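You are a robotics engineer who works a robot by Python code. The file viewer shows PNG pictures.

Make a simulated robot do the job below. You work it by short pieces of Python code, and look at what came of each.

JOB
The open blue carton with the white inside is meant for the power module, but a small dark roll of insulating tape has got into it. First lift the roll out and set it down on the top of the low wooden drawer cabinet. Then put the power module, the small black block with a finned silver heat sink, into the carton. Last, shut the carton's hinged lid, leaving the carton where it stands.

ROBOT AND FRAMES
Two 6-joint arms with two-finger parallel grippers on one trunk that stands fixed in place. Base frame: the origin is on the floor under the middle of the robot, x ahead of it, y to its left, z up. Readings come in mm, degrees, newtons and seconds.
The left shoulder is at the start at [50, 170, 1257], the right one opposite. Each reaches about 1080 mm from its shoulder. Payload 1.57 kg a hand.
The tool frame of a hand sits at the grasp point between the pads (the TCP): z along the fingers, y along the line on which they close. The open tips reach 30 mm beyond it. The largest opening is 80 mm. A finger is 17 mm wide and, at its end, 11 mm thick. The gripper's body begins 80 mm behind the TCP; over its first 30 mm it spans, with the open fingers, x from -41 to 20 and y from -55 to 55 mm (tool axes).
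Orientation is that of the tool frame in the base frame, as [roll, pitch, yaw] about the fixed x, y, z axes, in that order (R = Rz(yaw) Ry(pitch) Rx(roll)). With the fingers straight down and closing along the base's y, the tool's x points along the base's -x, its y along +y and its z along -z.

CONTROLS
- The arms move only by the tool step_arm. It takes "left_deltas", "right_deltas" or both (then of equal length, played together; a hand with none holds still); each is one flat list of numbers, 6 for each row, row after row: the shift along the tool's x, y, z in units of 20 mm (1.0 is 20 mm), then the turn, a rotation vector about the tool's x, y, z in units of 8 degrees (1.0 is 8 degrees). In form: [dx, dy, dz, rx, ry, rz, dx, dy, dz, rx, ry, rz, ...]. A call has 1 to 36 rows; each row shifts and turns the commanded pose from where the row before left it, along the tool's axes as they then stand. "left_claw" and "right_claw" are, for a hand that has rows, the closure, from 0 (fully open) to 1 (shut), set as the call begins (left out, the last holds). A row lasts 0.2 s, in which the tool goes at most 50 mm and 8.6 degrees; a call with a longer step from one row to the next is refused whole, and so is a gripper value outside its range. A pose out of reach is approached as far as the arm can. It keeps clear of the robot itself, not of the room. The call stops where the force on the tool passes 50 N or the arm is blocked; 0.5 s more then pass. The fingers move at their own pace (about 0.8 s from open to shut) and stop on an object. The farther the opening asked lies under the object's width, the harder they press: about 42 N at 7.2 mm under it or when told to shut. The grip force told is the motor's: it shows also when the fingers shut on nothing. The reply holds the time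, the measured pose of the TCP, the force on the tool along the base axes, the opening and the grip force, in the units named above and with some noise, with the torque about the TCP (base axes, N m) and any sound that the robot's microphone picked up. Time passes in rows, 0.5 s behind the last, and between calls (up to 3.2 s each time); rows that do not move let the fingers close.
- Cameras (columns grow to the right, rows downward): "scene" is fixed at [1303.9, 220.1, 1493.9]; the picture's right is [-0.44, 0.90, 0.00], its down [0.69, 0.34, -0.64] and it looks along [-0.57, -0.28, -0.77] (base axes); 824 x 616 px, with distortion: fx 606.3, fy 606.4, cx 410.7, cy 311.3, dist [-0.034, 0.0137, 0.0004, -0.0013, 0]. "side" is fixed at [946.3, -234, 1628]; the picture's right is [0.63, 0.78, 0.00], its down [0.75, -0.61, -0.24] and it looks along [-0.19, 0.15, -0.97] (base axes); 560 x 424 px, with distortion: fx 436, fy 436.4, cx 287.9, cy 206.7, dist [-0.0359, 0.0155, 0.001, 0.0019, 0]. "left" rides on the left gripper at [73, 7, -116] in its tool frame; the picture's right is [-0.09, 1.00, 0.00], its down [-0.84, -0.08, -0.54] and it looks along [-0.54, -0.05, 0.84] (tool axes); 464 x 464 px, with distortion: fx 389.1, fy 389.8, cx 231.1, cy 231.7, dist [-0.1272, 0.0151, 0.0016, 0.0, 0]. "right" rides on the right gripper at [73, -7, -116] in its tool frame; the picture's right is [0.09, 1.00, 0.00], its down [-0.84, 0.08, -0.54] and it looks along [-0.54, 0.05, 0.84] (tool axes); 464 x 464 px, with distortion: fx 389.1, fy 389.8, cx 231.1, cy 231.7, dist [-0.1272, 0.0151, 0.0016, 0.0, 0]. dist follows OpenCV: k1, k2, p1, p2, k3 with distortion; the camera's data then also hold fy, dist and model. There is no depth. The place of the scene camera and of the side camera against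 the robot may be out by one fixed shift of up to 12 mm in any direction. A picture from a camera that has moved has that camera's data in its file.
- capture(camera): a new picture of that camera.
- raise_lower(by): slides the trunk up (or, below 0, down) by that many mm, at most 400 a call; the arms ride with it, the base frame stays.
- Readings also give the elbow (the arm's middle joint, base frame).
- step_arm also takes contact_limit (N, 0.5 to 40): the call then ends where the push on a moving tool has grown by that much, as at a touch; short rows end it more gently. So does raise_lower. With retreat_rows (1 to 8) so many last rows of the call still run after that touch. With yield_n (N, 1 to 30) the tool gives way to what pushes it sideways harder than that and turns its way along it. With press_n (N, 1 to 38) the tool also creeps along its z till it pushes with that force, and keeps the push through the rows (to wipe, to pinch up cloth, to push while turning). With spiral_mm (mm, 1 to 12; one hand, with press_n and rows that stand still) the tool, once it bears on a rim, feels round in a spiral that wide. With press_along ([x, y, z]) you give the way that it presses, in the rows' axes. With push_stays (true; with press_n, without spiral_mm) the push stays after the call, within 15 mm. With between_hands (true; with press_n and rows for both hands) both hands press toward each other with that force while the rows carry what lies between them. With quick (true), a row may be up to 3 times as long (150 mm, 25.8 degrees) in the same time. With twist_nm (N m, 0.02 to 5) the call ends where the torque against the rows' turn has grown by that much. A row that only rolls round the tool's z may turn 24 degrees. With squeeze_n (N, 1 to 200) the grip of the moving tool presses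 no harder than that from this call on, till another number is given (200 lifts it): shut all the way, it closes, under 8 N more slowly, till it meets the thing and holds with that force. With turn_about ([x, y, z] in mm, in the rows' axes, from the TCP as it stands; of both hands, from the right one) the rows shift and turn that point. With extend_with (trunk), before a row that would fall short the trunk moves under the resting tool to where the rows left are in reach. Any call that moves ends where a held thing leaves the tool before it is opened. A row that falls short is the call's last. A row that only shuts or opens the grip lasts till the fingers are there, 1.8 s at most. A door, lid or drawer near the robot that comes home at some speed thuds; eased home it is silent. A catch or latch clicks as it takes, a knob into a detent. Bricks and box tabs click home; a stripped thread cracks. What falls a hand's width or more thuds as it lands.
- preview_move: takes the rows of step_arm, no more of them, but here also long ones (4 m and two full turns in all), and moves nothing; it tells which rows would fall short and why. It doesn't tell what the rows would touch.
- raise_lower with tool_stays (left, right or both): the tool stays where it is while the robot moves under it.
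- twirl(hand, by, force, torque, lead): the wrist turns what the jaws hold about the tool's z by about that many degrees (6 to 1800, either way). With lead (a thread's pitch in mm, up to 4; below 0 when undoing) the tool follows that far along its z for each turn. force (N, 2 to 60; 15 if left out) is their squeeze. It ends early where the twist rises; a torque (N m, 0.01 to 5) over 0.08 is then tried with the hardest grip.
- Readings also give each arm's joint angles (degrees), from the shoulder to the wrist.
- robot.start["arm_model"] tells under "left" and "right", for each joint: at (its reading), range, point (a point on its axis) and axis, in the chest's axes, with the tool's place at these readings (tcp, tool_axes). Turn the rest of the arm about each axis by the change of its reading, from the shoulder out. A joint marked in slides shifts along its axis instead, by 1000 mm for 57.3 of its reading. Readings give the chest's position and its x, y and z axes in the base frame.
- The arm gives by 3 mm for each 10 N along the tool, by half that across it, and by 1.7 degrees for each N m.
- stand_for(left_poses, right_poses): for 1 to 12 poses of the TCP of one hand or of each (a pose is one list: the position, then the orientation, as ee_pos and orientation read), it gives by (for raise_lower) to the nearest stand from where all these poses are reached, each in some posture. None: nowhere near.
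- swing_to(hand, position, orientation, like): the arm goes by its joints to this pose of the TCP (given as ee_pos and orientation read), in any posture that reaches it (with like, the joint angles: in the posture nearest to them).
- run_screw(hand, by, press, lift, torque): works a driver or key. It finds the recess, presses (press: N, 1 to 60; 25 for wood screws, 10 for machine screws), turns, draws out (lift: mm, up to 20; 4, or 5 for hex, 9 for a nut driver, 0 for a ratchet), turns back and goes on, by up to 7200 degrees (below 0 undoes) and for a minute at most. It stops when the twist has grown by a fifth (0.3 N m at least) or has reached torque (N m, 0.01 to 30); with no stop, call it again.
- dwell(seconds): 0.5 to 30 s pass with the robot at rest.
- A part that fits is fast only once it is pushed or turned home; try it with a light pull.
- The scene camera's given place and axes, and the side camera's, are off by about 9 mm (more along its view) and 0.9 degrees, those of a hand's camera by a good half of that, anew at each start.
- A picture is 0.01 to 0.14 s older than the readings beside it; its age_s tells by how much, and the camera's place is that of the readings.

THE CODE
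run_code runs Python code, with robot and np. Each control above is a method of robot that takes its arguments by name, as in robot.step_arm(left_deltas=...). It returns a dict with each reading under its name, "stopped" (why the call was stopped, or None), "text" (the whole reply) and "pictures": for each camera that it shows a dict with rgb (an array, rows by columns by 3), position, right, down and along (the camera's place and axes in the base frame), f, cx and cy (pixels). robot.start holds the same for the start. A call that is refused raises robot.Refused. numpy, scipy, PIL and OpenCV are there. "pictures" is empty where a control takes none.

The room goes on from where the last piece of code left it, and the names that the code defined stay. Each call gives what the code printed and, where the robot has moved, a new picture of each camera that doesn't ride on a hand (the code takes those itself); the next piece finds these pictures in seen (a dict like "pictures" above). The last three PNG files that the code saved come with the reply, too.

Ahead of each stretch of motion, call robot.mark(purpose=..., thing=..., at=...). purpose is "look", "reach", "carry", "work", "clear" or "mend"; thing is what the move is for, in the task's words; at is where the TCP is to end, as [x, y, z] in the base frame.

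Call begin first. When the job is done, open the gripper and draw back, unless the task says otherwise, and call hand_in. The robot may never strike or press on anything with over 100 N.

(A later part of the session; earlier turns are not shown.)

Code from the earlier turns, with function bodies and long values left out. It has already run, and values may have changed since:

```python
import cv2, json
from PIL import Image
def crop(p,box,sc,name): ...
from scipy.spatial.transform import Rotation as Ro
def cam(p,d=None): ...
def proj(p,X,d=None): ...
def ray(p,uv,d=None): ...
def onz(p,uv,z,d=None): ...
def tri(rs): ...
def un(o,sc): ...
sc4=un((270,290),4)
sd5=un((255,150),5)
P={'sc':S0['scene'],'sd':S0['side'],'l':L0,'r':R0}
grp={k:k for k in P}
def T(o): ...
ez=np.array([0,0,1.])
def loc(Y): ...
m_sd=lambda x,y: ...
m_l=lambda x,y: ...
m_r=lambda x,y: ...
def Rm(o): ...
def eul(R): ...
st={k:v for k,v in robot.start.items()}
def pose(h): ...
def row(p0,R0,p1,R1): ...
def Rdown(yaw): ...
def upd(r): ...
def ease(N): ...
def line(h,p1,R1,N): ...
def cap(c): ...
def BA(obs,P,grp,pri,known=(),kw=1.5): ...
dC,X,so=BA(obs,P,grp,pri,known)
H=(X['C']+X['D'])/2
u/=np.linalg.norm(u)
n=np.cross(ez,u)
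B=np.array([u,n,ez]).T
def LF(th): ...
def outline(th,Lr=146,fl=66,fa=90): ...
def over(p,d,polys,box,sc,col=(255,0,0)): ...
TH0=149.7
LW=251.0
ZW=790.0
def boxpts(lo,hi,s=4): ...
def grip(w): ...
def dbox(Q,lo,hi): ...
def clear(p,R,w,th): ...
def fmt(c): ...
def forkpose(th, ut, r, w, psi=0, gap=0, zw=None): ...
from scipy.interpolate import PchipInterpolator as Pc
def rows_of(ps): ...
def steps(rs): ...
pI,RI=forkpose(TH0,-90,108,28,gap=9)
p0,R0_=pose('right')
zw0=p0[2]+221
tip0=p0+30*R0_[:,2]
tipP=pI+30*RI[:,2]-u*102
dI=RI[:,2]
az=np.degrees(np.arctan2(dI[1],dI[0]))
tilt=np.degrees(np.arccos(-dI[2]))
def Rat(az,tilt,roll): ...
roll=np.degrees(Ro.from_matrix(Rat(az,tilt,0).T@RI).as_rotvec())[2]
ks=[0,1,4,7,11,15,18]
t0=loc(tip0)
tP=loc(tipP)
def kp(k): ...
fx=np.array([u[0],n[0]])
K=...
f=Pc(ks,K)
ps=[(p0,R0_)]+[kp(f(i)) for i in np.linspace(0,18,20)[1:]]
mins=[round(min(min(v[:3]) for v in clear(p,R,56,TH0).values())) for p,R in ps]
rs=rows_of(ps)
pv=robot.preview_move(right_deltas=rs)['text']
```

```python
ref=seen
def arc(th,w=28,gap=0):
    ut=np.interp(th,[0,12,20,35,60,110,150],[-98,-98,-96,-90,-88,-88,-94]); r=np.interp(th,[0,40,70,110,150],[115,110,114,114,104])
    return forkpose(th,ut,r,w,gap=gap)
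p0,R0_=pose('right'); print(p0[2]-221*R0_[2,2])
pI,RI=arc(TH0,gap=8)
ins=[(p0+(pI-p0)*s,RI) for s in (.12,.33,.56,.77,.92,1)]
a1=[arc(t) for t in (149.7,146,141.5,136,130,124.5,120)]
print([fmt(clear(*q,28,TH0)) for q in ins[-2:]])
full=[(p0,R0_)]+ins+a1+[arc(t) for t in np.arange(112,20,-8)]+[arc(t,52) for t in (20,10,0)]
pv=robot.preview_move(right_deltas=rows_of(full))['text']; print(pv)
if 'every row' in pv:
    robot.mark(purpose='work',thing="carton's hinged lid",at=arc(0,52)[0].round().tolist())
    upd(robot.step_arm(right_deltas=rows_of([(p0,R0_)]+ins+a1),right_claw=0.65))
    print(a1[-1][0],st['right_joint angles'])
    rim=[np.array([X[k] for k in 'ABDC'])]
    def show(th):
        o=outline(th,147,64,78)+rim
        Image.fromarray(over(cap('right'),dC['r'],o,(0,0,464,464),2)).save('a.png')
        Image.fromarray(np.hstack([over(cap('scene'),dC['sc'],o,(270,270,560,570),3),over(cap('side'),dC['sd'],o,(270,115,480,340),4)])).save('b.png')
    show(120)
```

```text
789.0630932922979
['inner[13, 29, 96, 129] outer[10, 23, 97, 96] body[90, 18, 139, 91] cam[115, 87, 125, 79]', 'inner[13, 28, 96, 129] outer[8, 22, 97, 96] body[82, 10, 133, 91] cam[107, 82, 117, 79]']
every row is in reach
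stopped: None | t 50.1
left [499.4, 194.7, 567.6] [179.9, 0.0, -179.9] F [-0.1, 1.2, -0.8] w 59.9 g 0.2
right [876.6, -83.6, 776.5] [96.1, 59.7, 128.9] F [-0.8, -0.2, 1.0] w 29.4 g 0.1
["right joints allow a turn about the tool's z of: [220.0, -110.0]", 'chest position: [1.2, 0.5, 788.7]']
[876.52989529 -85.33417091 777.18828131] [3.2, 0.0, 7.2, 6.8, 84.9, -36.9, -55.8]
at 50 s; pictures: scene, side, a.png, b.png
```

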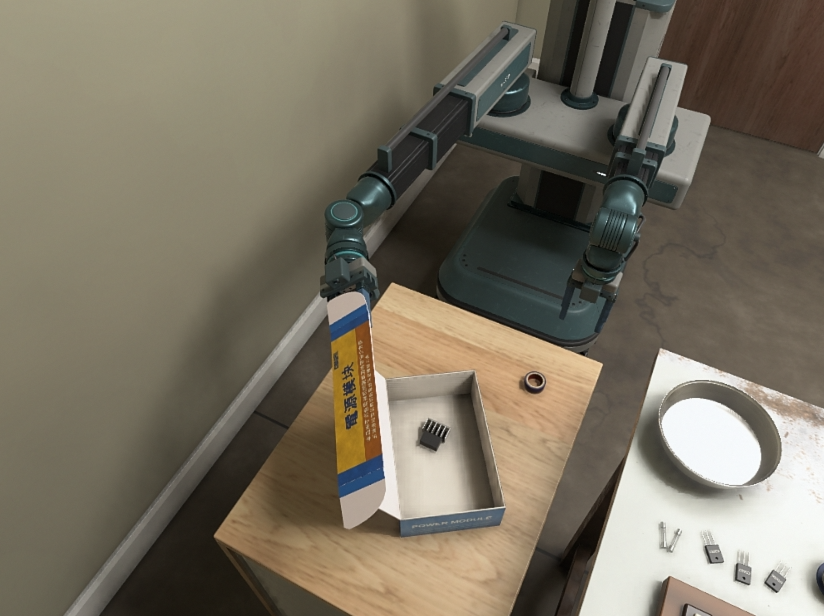

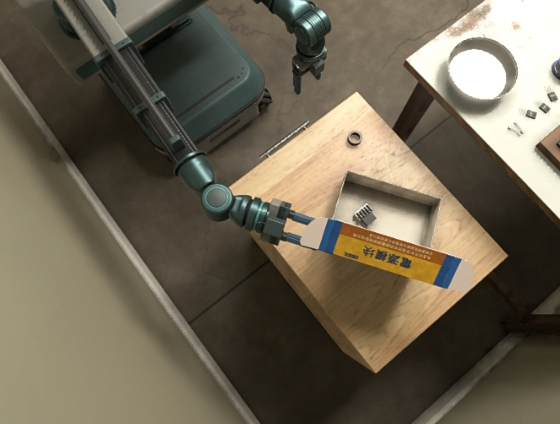

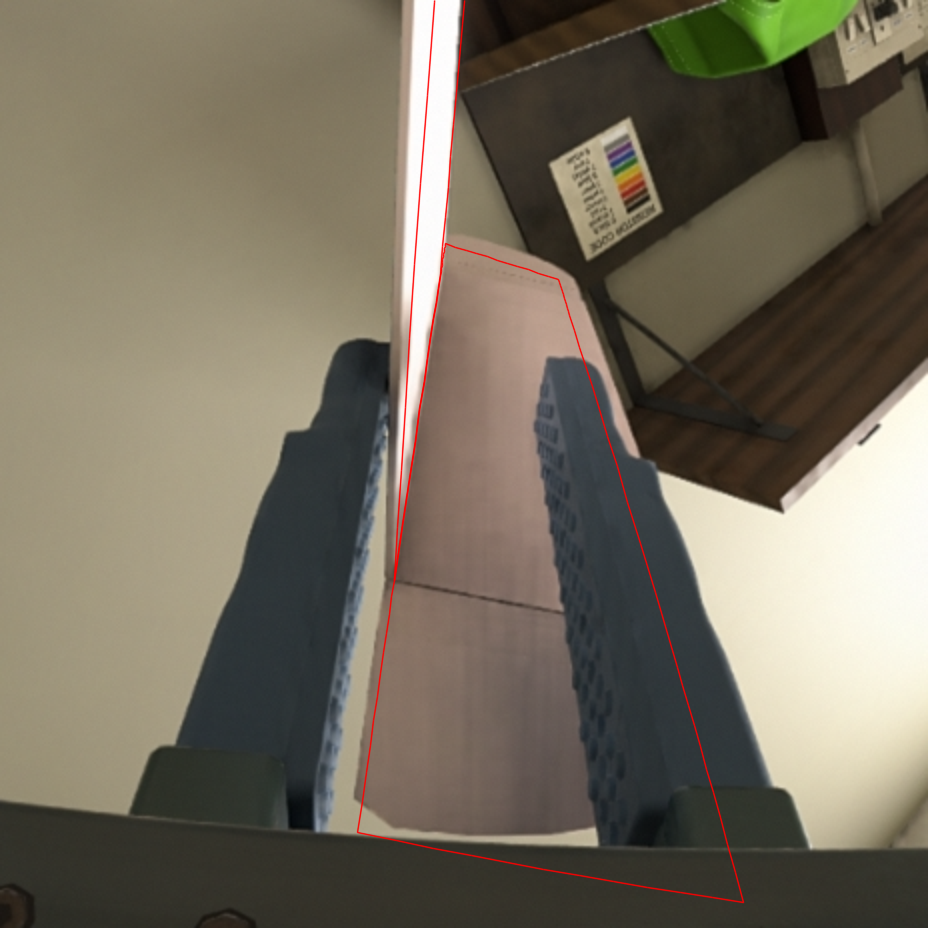

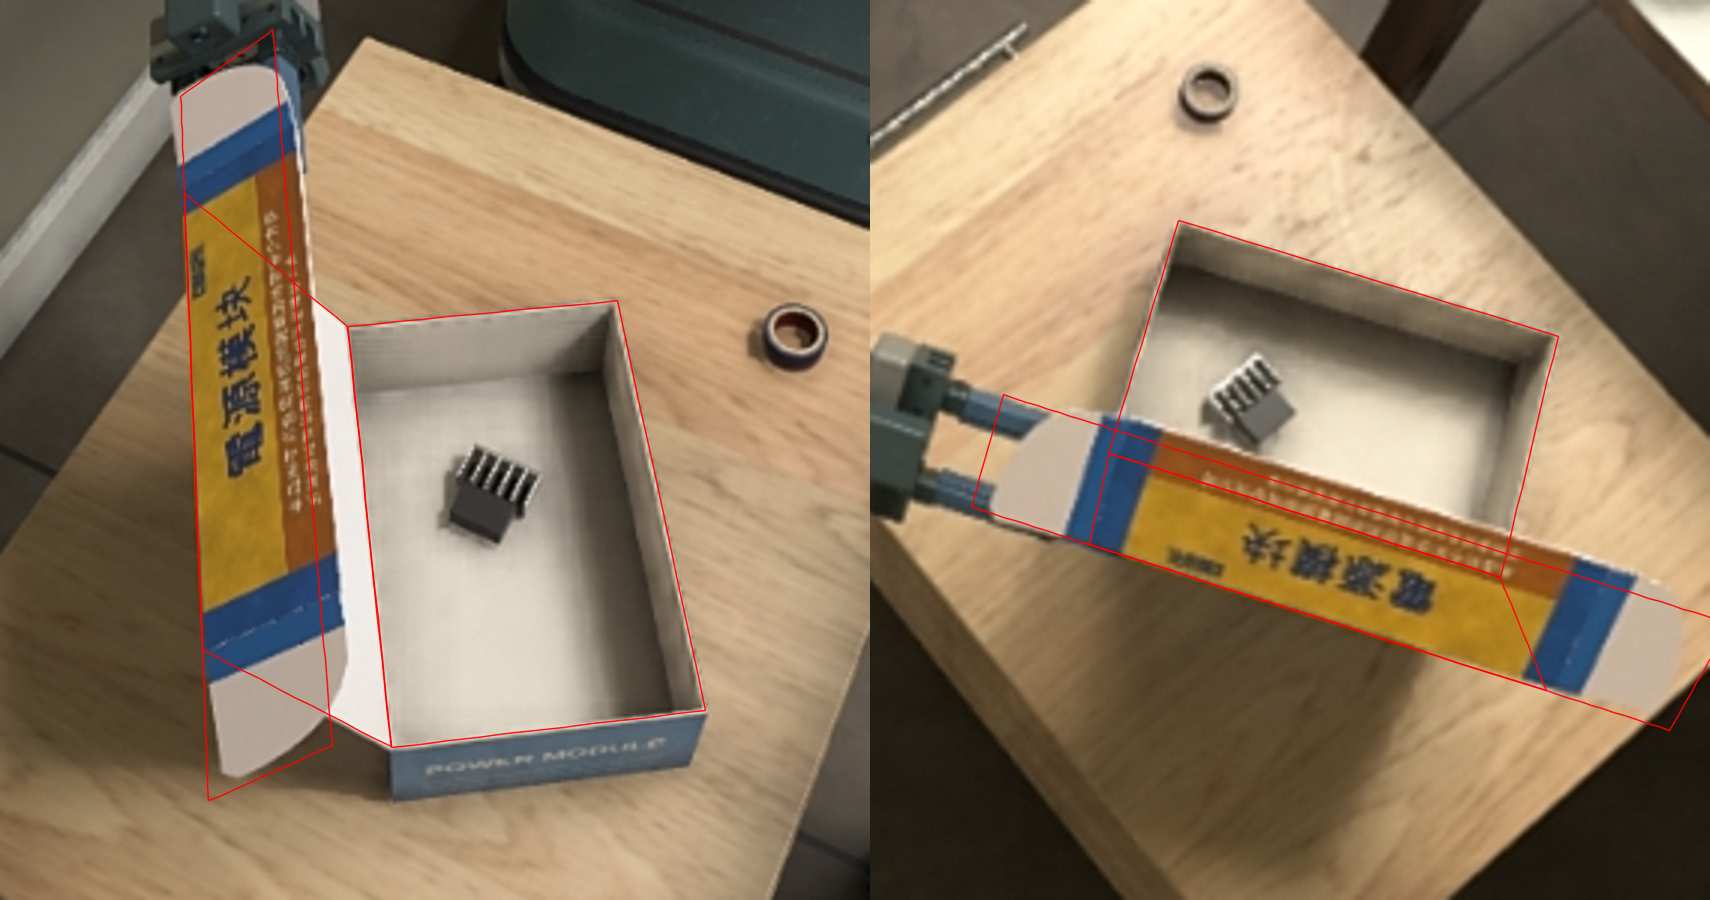

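```python
def track(pa,pb,uv,h=8):
    a=cv2.cvtColor(pa['rgb'],cv2.COLOR_RGB2GRAY); b=cv2.cvtColor(pb['rgb'],cv2.COLOR_RGB2GRAY)
    q,_,_=cv2.calcOpticalFlowPyrLK(a,b,np.float32([[uv]]),None,winSize=(2*h+1,2*h+1),maxLevel=1); return q.ravel()
def shift(keys='ABD'):
    for c,nm in (('sc','scene'),('sd','side')):
        now=cap(nm)
        for k in keys:
            uv=proj(P[c],X[k],dC[c])[0]; q=track(ref[nm],now,uv)
            print(c,k,(q-uv).round(1),(B.T@(onz(P[c],q,X[k][2],dC[c])-X[k])).round(1))
shift('AB')
s3=un((270,270),3); d4=lambda x,y:un((270,115),4)(x-870,y)
for k,o in {'free near':{'sc':s3(289,101),'sd':d4(1099,417)},'fold near':{'sc':s3(177,167),'sd':d4(1066,539)},'free far':{'sc':s3(345,626),'sd':d4(1638,574)},'fold far':{'sc':s3(206,685),'sd':d4(1580,694)}}.items():
    Y,e=T(o); print(k,((Y-H)@LF(120)).round(1),e)
for k,o in {'flap free near':{'sc':sc4(146,143),'sd':sd5(285,574)},'flap fold near':{'sc':sc4(100,255),'sd':sd5(262,649)},
 'flap free far':{'sc':sc4(160,825),'sd':sd5(937,781)},'flap fold far':{'sc':sc4(106,915),'sd':sd5(880,841)}}.items():
    Y,e=T(o); print(k,((Y-H)@LF(TH0)).round(1),e)
```

```text
sc A [-0.9  0.6] [ 0.9 -1.6  0. ]
sc B [0.1 0.4] [ 0.5 -0.   0. ]
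sd A [-0.1  1.1] [ 0.4 -2.6  0. ]
sd B [ 0.2 -0.1] [0.5 0.3 0. ]
free near [-126.9  158.2  -66.2] {'sc': [-0.5, 0.2], 'sd': [0.0, -0.4]}
fold near [-123.8  152.9   -0.9] {'sc': [0.2, -0.1], 'sd': [-0.0, 0.1]}
free far [127.6 155.4 -70. ] {'sc': [0.3, -0.2], 'sd': [0.0, 0.2]}
fold far [127.8 147.6  -2.7] {'sc': [0.8, -0.3], 'sd': [0.0, 0.5]}
flap free near [-128.   159.1  -59.8] {'sc': [0.3, -0.1], 'sd': [-0.0, 0.2]}
flap fold near [-126.8  148.6    6.6] {'sc': [0.6, -0.3], 'sd': [0.0, 0.5]}
flap free far [124.1 158.4 -62.4] {'sc': [-0.4, 0.2], 'sd': [-0.0, -0.3]}
flap fold far [126.6 149.2  -1.4] {'sc': [0.1, -0.1], 'sd': [0.0, 0.1]}
at 50 s; pictures: none, as the robot has not moved
```

```python
def arc(th,w=29,gap=0):
    ut=np.interp(th,[0,12,20,35,60,150],[-98,-98,-96,-90,-89.5,-89.5]); r=np.interp(th,[0,120],[110,111.5])
    return forkpose(th,ut,r,w,gap=gap)
ZW=789.3
a2=[arc(t) for t in (115,108.5,101.5,94.5,87.5,80.5,73.5,67.5,63)]
upd(robot.step_arm(right_deltas=rows_of([pose('right')]+a2)))
print(a2[-1][0],st['right_joint angles']); show(63); shift('B')
```

```text
stopped: None | t 52.5
left [499.5, 194.8, 567.6] [179.9, 0.0, -179.9] F [0.0, -0.2, -0.4] w 59.9 g 0.2
right [815.0, 4.5, 768.3] [-101.8, 62.8, -67.4] F [0.1, 0.4, -0.6] w 29.5 g 0.0
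["right joints allow a turn about the tool's z of: [280.0, -60.0]", 'chest position: [1.1, 0.6, 788.7]']
[816.83400878   3.95356977 769.08708047] [-5.3, 0.0, 5.5, 5.1, 78.7, -28.3, -106.9]
sc B [-24.2   3.4] [  0.9 -33.8   0. ]
sd B [15.2 -5.6] [30.3 23.8  0. ]
at 53 s; pictures: scene, side, a.png, b.png
```

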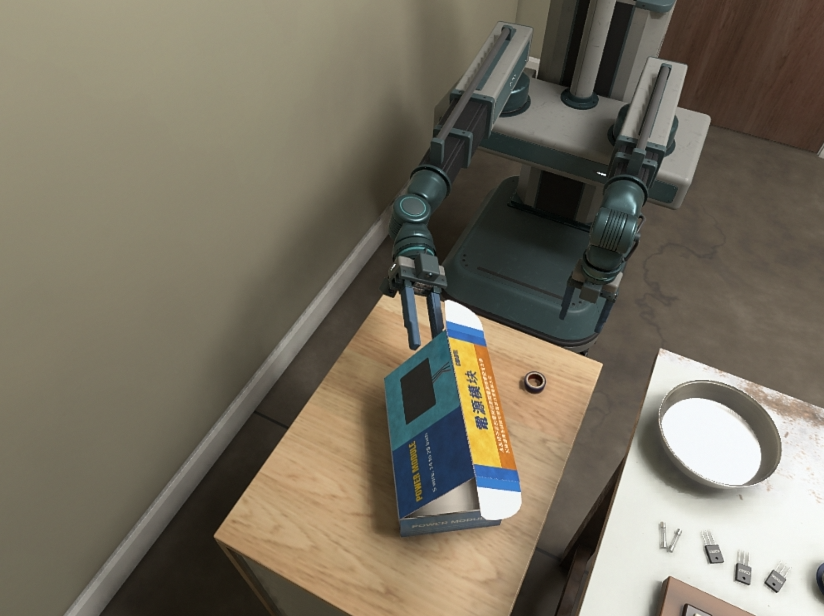

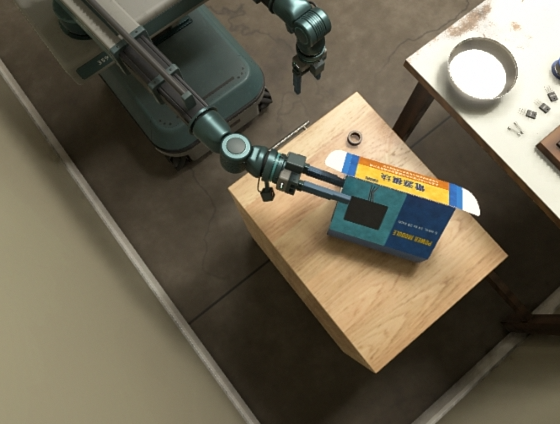

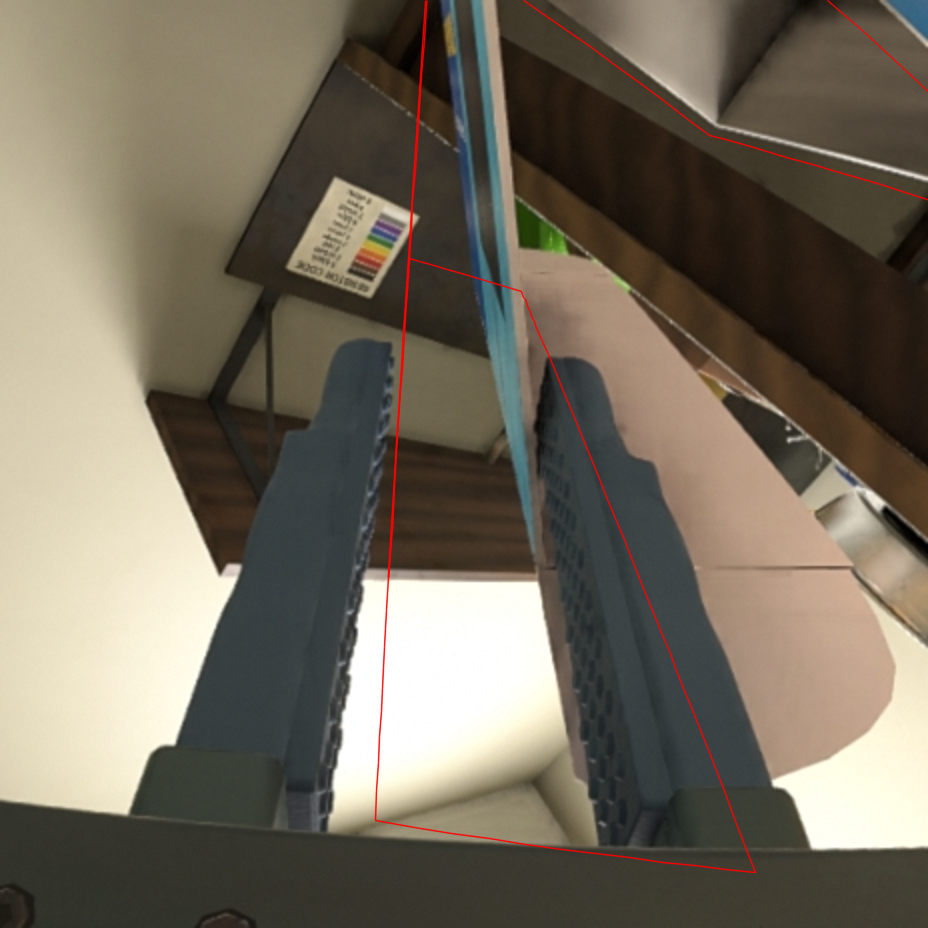

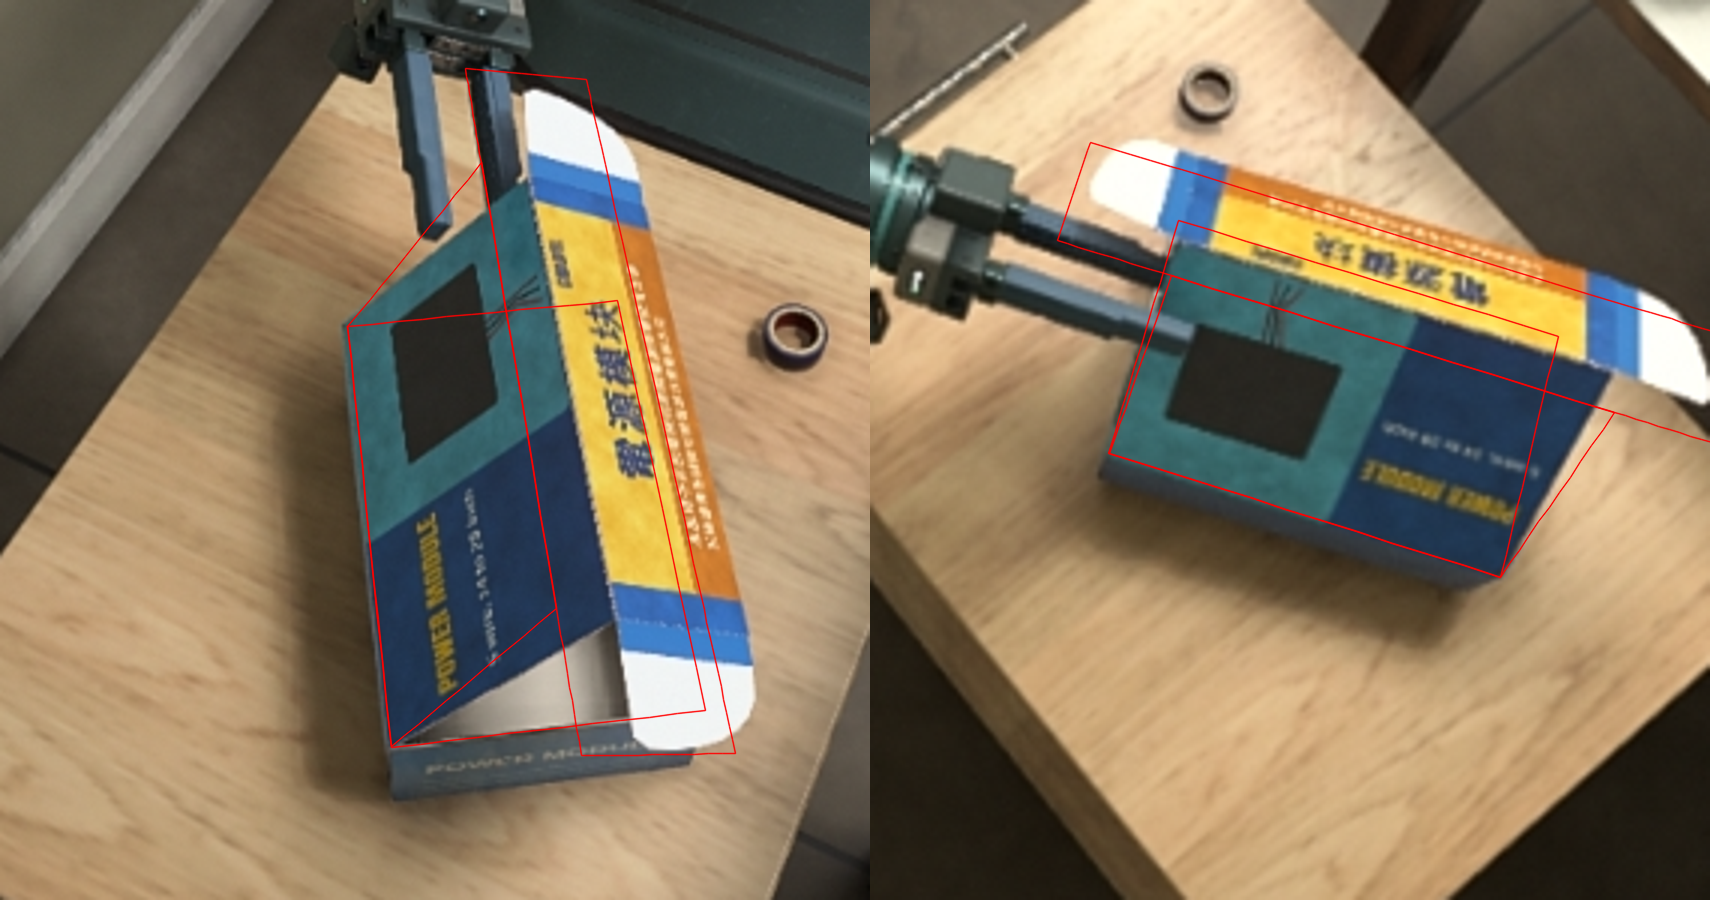

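```python
w=29.5
p0,R0_=pose('right'); ZW=p0[2]-221*R0_[2,2]
ti=p0+R0_@[0,w/2,30]; q=loc(ti); thi=np.degrees(np.arctan2(q[2],q[1])); ri=np.hypot(q[1],q[2]); print(ZW,q,thi,ri)
def innerpose(tht,ut,r,thr):
    Q=H+LF(tht)@[ut,r,0]; m=LF(thr)[:,2]; y=-m
    for it in range(30):
        tip=Q-y*w/2; sp=(ZW-tip[2])/LW; d=np.sqrt(1-sp**2)*u-sp*ez
        y=-m-d*(-m@d); y/=np.linalg.norm(y)
    return tip-30*d,np.array([np.cross(y,d),y,d]).T
keys=[(thi-4,q[0],57),(thi-9.5,q[0],50),(thi-15.5,q[0]-1,42.5),(thi-21.5,q[0]-2,35),(21,-96,28),(16.5,-98,22),(13,-100,17),(10.5,-103,13),(9,-106,10.5),(8.2,-109,9),(7.8,-112,8),(7.6,-115,8),(7.6,-119,8),(7.8,-124,8),(8,-129,8)]
a3=[innerpose(t,ut,ri,tr) for t,ut,tr in keys]
for (t,ut,tr),(p,R) in zip(keys,a3):
    thl=t+np.degrees(max(0,ut+113.5)*(-R[:,2]@LF(t)[:,2])/(R[:,2]@u)/ri)
    print(round(t,1),round(thl,1),p.round(),fmt(clear(p,R,w,thl)))
print(fmt(clear(*a3[-1],w,0)))
rs=rows_of([(p0,R0_)]+a3); print(steps(rs)); print(robot.preview_move(right_deltas=rs)['text'])
```

```text
788.9579134268738 [-91.9  76.   85.6] 48.399714159123256 114.4699087096692
44.4 45.3 [812.  10. 765.] inner[-1, 15, 68, 136] outer[23, 41, 91, 159] body[86, 27, 106, 106] cam[106, 77, 112, 81]
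38.9 40.1 [808.  17. 759.] inner[-1, 14, 60, 128] outer[23, 41, 86, 154] body[85, 26, 103, 101] cam[106, 76, 113, 83]
32.9 34.4 [803.  24. 751.] inner[-1, 13, 50, 118] outer[23, 40, 80, 148] body[86, 27, 102, 97] cam[107, 77, 115, 86]
26.9 28.8 [799.  30. 743.] inner[-1, 13, 40, 108] outer[22, 38, 73, 141] body[87, 28, 102, 94] cam[108, 77, 117, 90]
21 23.1 [794.  35. 734.] inner[-1, 14, 29, 97] outer[22, 37, 65, 132] body[88, 31, 103, 92] cam[110, 80, 118, 94]
16.5 18.7 [791.  38. 727.] inner[0, 15, 20, 89] outer[22, 36, 59, 126] body[91, 34, 104, 89] cam[111, 82, 119, 99]
13 15.1 [788.  40. 722.] inner[0, 16, 14, 83] outer[22, 35, 53, 120] body[93, 36, 105, 85] cam[113, 85, 120, 103]
10.5 12.3 [785.  40. 717.] inner[0, 17, 9, 78] outer[22, 35, 49, 116] body[96, 40, 107, 83] cam[116, 89, 122, 107]
9 10.3 [782.  40. 715.] inner[0, 18, 5, 76] outer[23, 35, 46, 114] body[99, 44, 109, 82] cam[119, 92, 124, 109]
8.2 9.0 [779.  39. 713.] inner[0, 19, 4, 74] outer[24, 36, 44, 113] body[103, 47, 111, 82] cam[122, 95, 126, 111]
7.8 8.1 [777.  37. 713.] inner[0, 20, 4, 73] outer[25, 37, 43, 112] body[106, 51, 114, 82] cam[125, 97, 129, 112]
7.6 7.6 [774.  36. 712.] inner[1, 20, 7, 73] outer[26, 37, 42, 112] body[109, 54, 117, 81] cam[127, 100, 132, 112]
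7.6 7.6 [771.  33. 712.] inner[5, 20, 10, 73] outer[26, 37, 41, 112] body[113, 58, 120, 81] cam[131, 102, 135, 112]
7.8 7.8 [767.  31. 713.] inner[10, 20, 15, 73] outer[26, 37, 42, 112] body[118, 62, 125, 82] cam[136, 105, 140, 112]
8 8.0 [763.  28. 713.] inner[15, 20, 20, 74] outer[26, 37, 43, 112] body[122, 67, 130, 82] cam[141, 109, 145, 113]
inner[19, 24, 20, 74] outer[41, 53, 43, 112] body[129, 74, 130, 82] cam[144, 117, 145, 113]
(array([ 7., 10., 11., 11., 11.,  8.,  7.,  5.,  4.,  3.,  3.,  3.,  4.,
        5.,  5.]), array([6.2, 7.1, 7.6, 7.6, 7.2, 6.2, 5.3, 4.2, 2.7, 1.6, 1.1, 0.1, 0. ,
       0.1, 0.1]))
every row is in reach
at 53 s; pictures: scene, side
```

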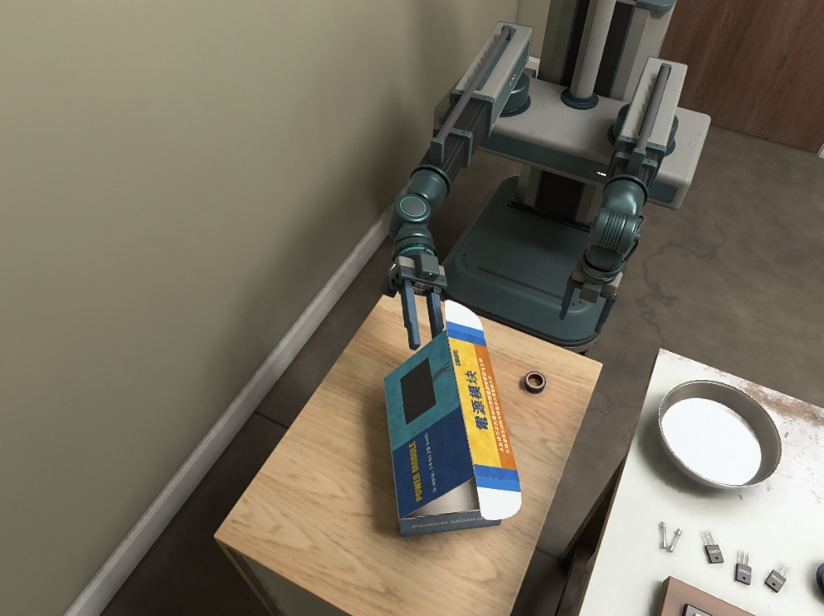

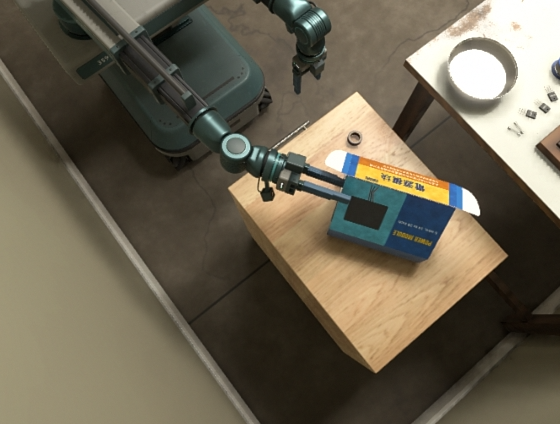

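```python
robot.mark(purpose='work',thing="carton's hinged lid",at=a3[-1][0].round().tolist())
r=upd(robot.step_arm(right_deltas=rs)); print(r['text'])
show(0)
Image.fromarray(cap('left')['rgb']).resize((928,928),Image.BICUBIC).save('c.png')
```

```text
stopped: None | t 56.0
left [499.5, 194.8, 567.6] [179.9, 0.0, -179.9] F [-0.1, 0.6, 0.1] w 59.9 g 0.1
right [762.4, 25.8, 713.5] [-110.3, 7.6, -59.7] F [0.7, 0.1, -0.3] w 29.4 g 0.2
["right joints allow a turn about the tool's z of: [300.0, -30.0]", 'chest position: [1.1, 0.6, 788.7]', 'heard: thud']
time: 56.0
left_ee_pos: [499.5, 194.8, 567.6]
left_orientation: [179.9, 0.0, -179.9]
left_contact_force: [-0.1, 0.6, 0.1]
left_torque: [0.03, -0.01, -0.05]
left_width: 59.9
left_gripper_force: 0.1
left_joint angles: [3.1, 0.0, 1.2, 1.7, 0.0, -90.0, -3.1]
left_elbow: [401.2, 191.1, 788.4]
right_ee_pos: [762.4, 25.8, 713.5]
right_orientation: [-110.3, 7.6, -59.7]
right_contact_force: [0.7, 0.1, -0.3]
right_torque: [0.03, -0.01, 0.02]
right_width: 29.4
right_gripper_force: 0.2
right_joint angles: [-8.7, 0.0, 4.4, 4.0, 48.7, -31.2, -134.9]
right_elbow: [490.3, -102.2, 790.9]
right joints allow a turn about the tool's z of: [300.0, -30.0]
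trunk travel left (down, up): [-295.0, 675.0]
chest position: [1.1, 0.6, 788.7]
chest axes: [[1.0, 0.0, -0.0011], [0.0, 1.0, -0.0002], [0.0011, 0.0002, 1.0]]
heard: thud
at 56 s; pictures: scene, side, a.png, b.png, c.png
```

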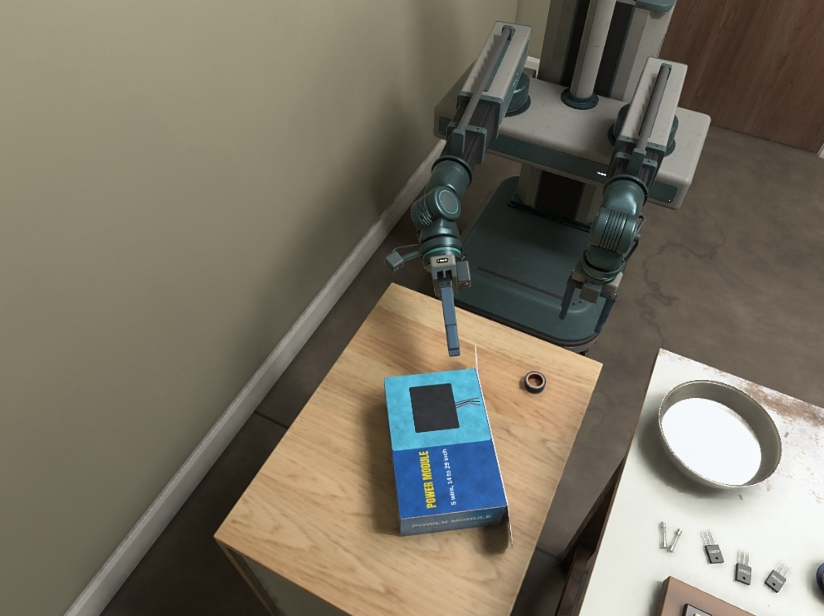

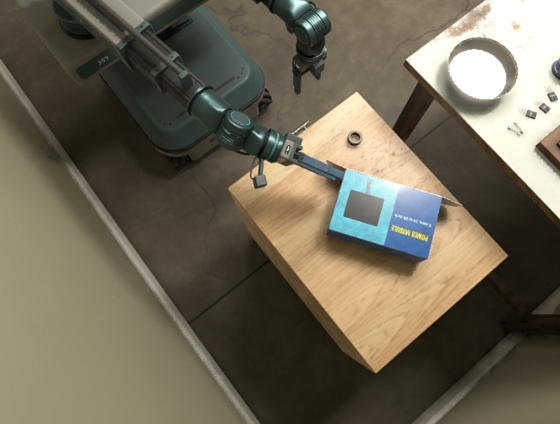

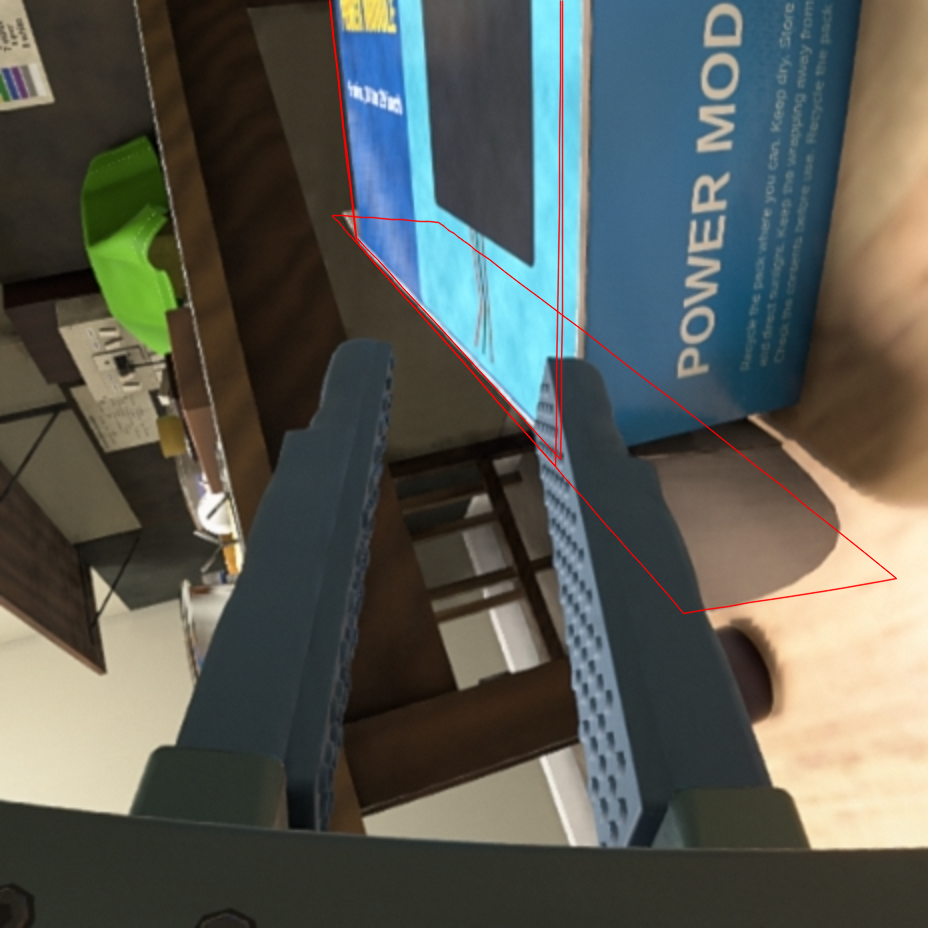

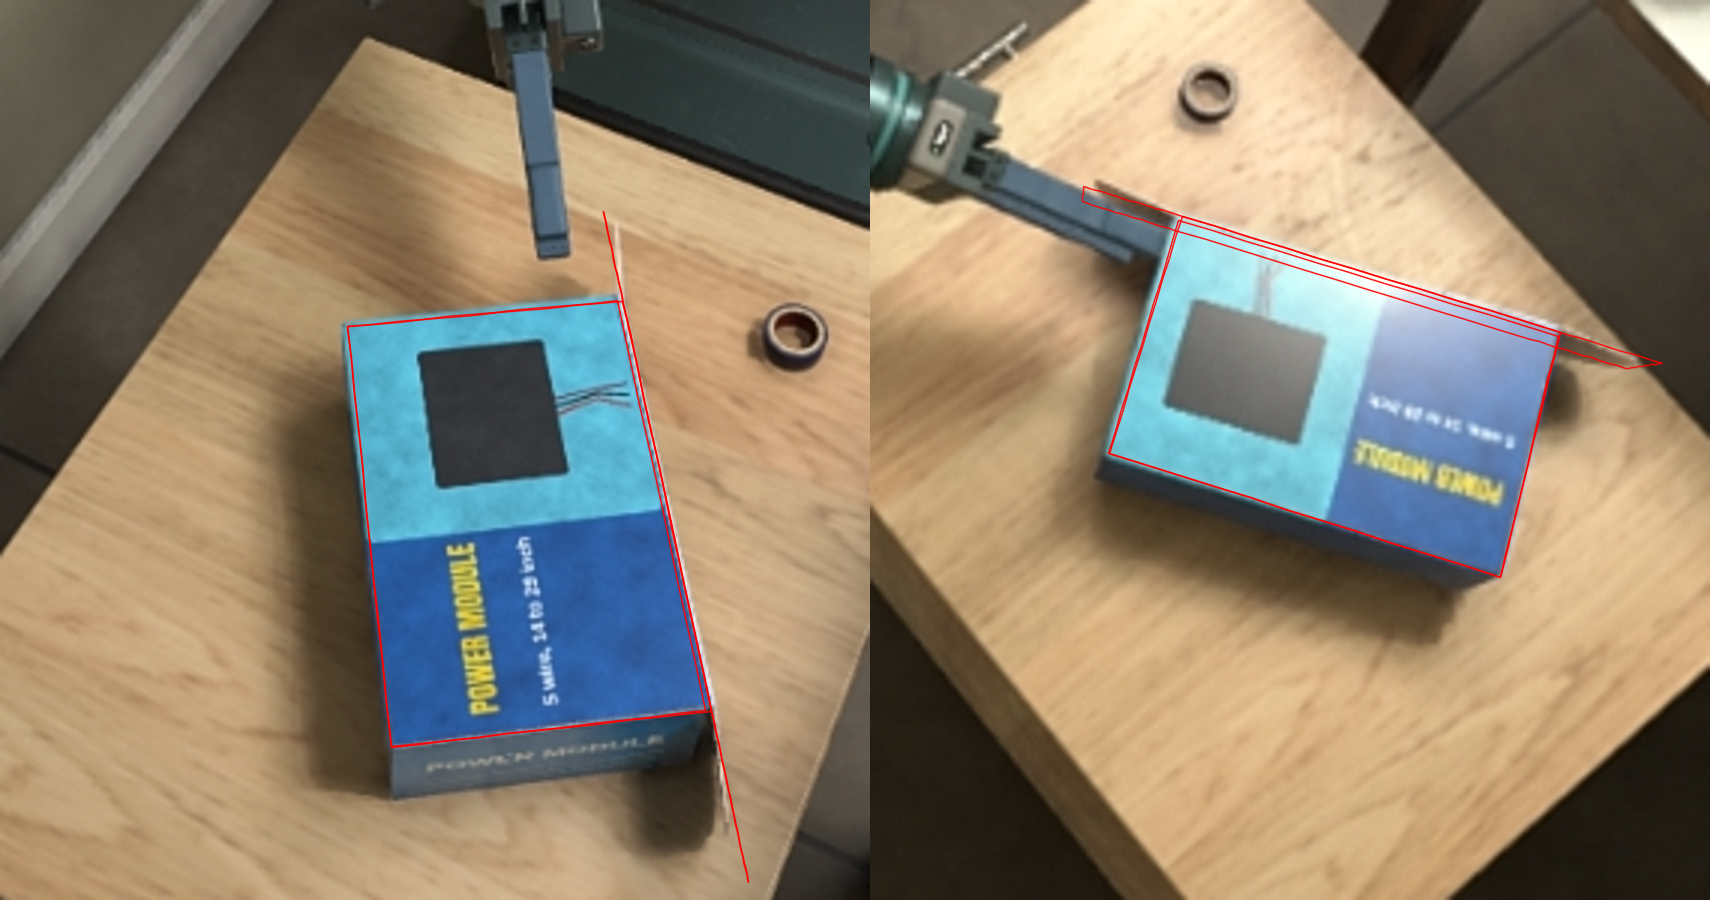

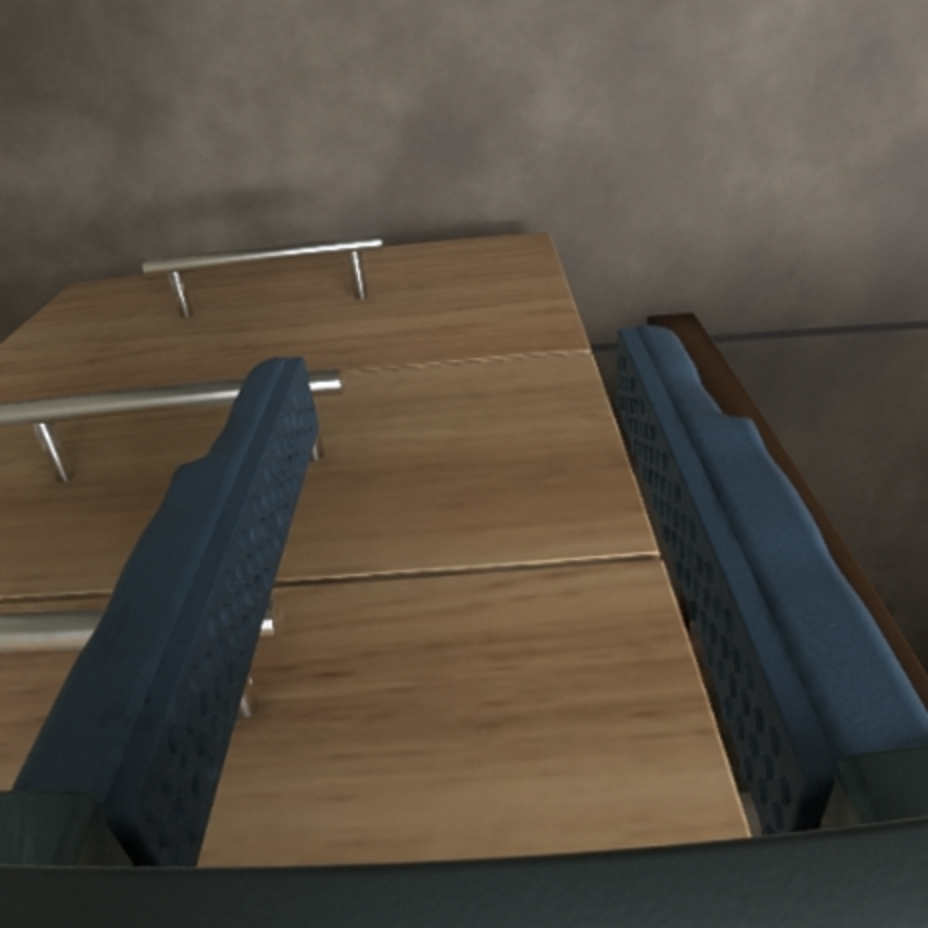

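```python
p0,R0_=pose('right'); tgt=p0-u*100
rd=line('right',tgt,R0_,5); pv=robot.preview_move(right_deltas=rd)['text']; print(pv)
if 'every row' in pv:
    robot.mark(purpose='clear',thing="carton's hinged lid",at=tgt.round().tolist())
    upd(robot.step_arm(right_deltas=rd,right_claw=0.0))
Image.fromarray(cap('right')['rgb']).resize((928,928),Image.BICUBIC).save('a.png')
crop(cap('scene'),(350,320,580,570),4,'b.png')
```

```text
every row is in reach
stopped: None | t 57.6
left [499.4, 194.8, 567.7] [179.9, 0.0, -179.9] F [-0.8, -0.7, 0.0] w 59.9 g 0.1
right [680.0, -29.6, 712.6] [-110.4, 7.7, -59.7] F [-0.3, 0.5, 0.5] w 79.9 g 0.0
["right joints allow a turn about the tool's z of: [310.0, -30.0]", 'chest position: [0.9, 0.6, 788.7]']
at 58 s; pictures: scene, side, a.png, b.png
```

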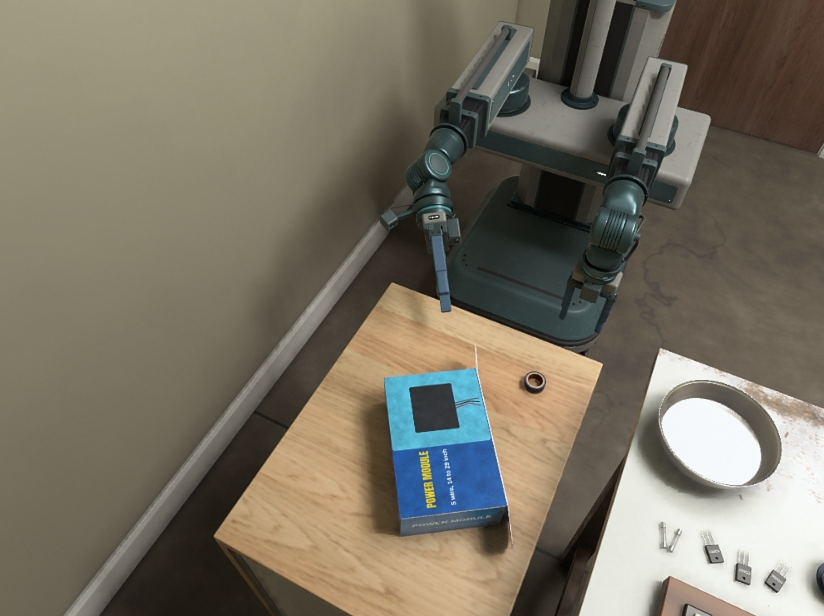

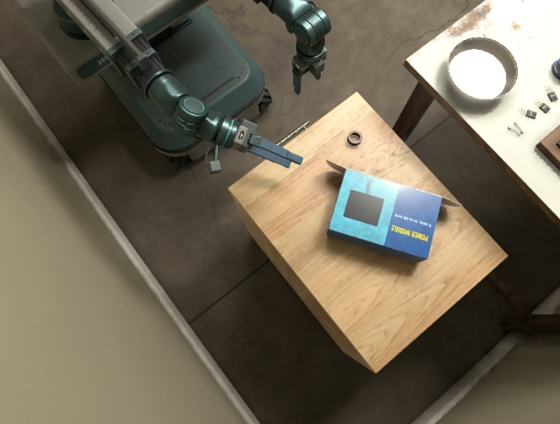

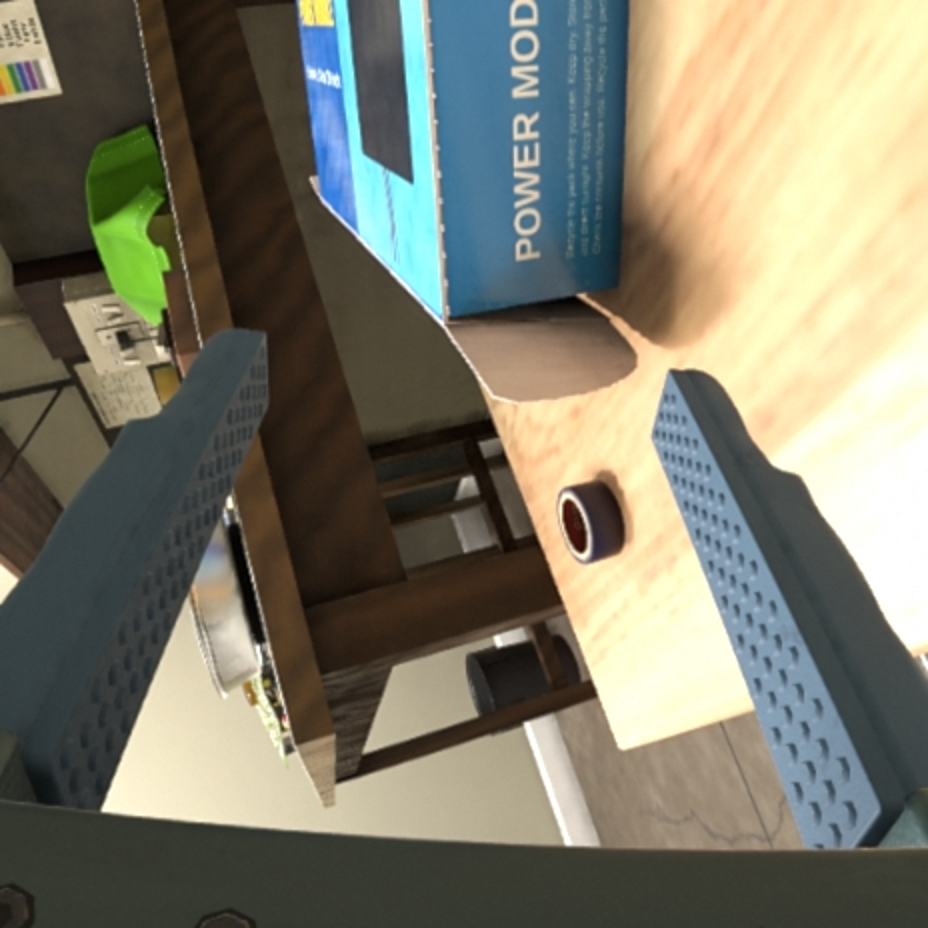

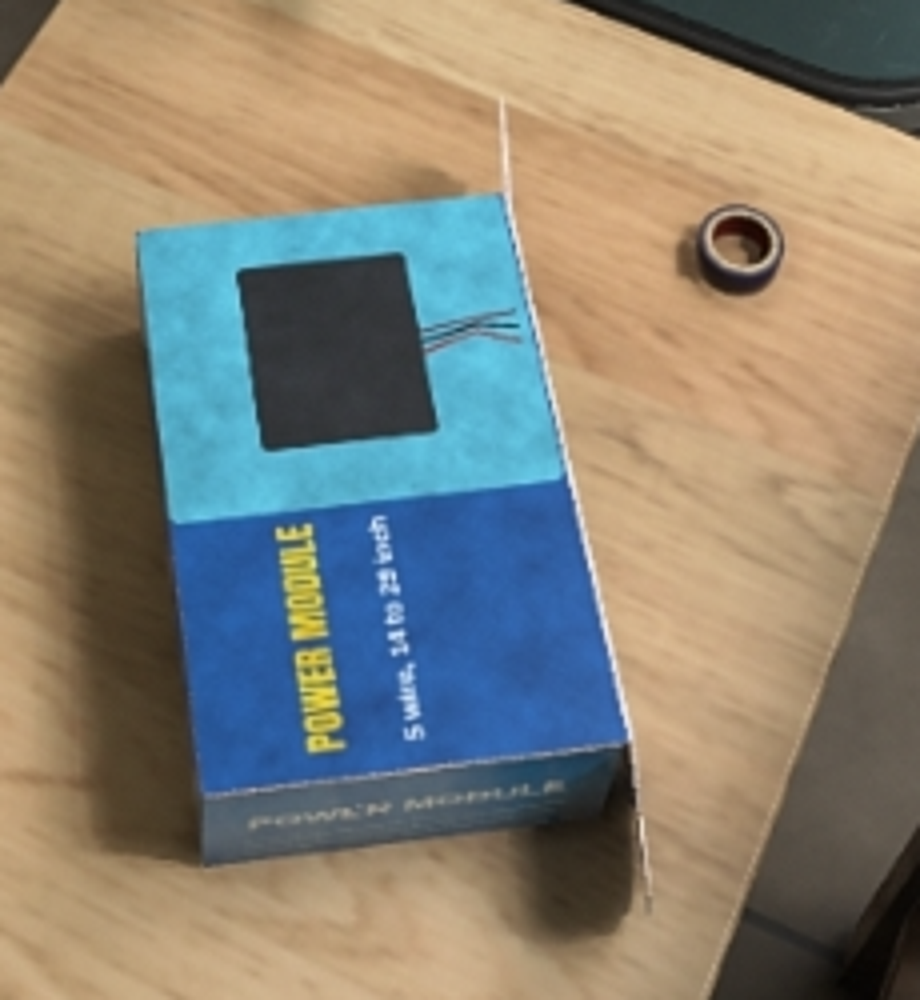

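Request:
hand_in()

```text
Handed in.
```

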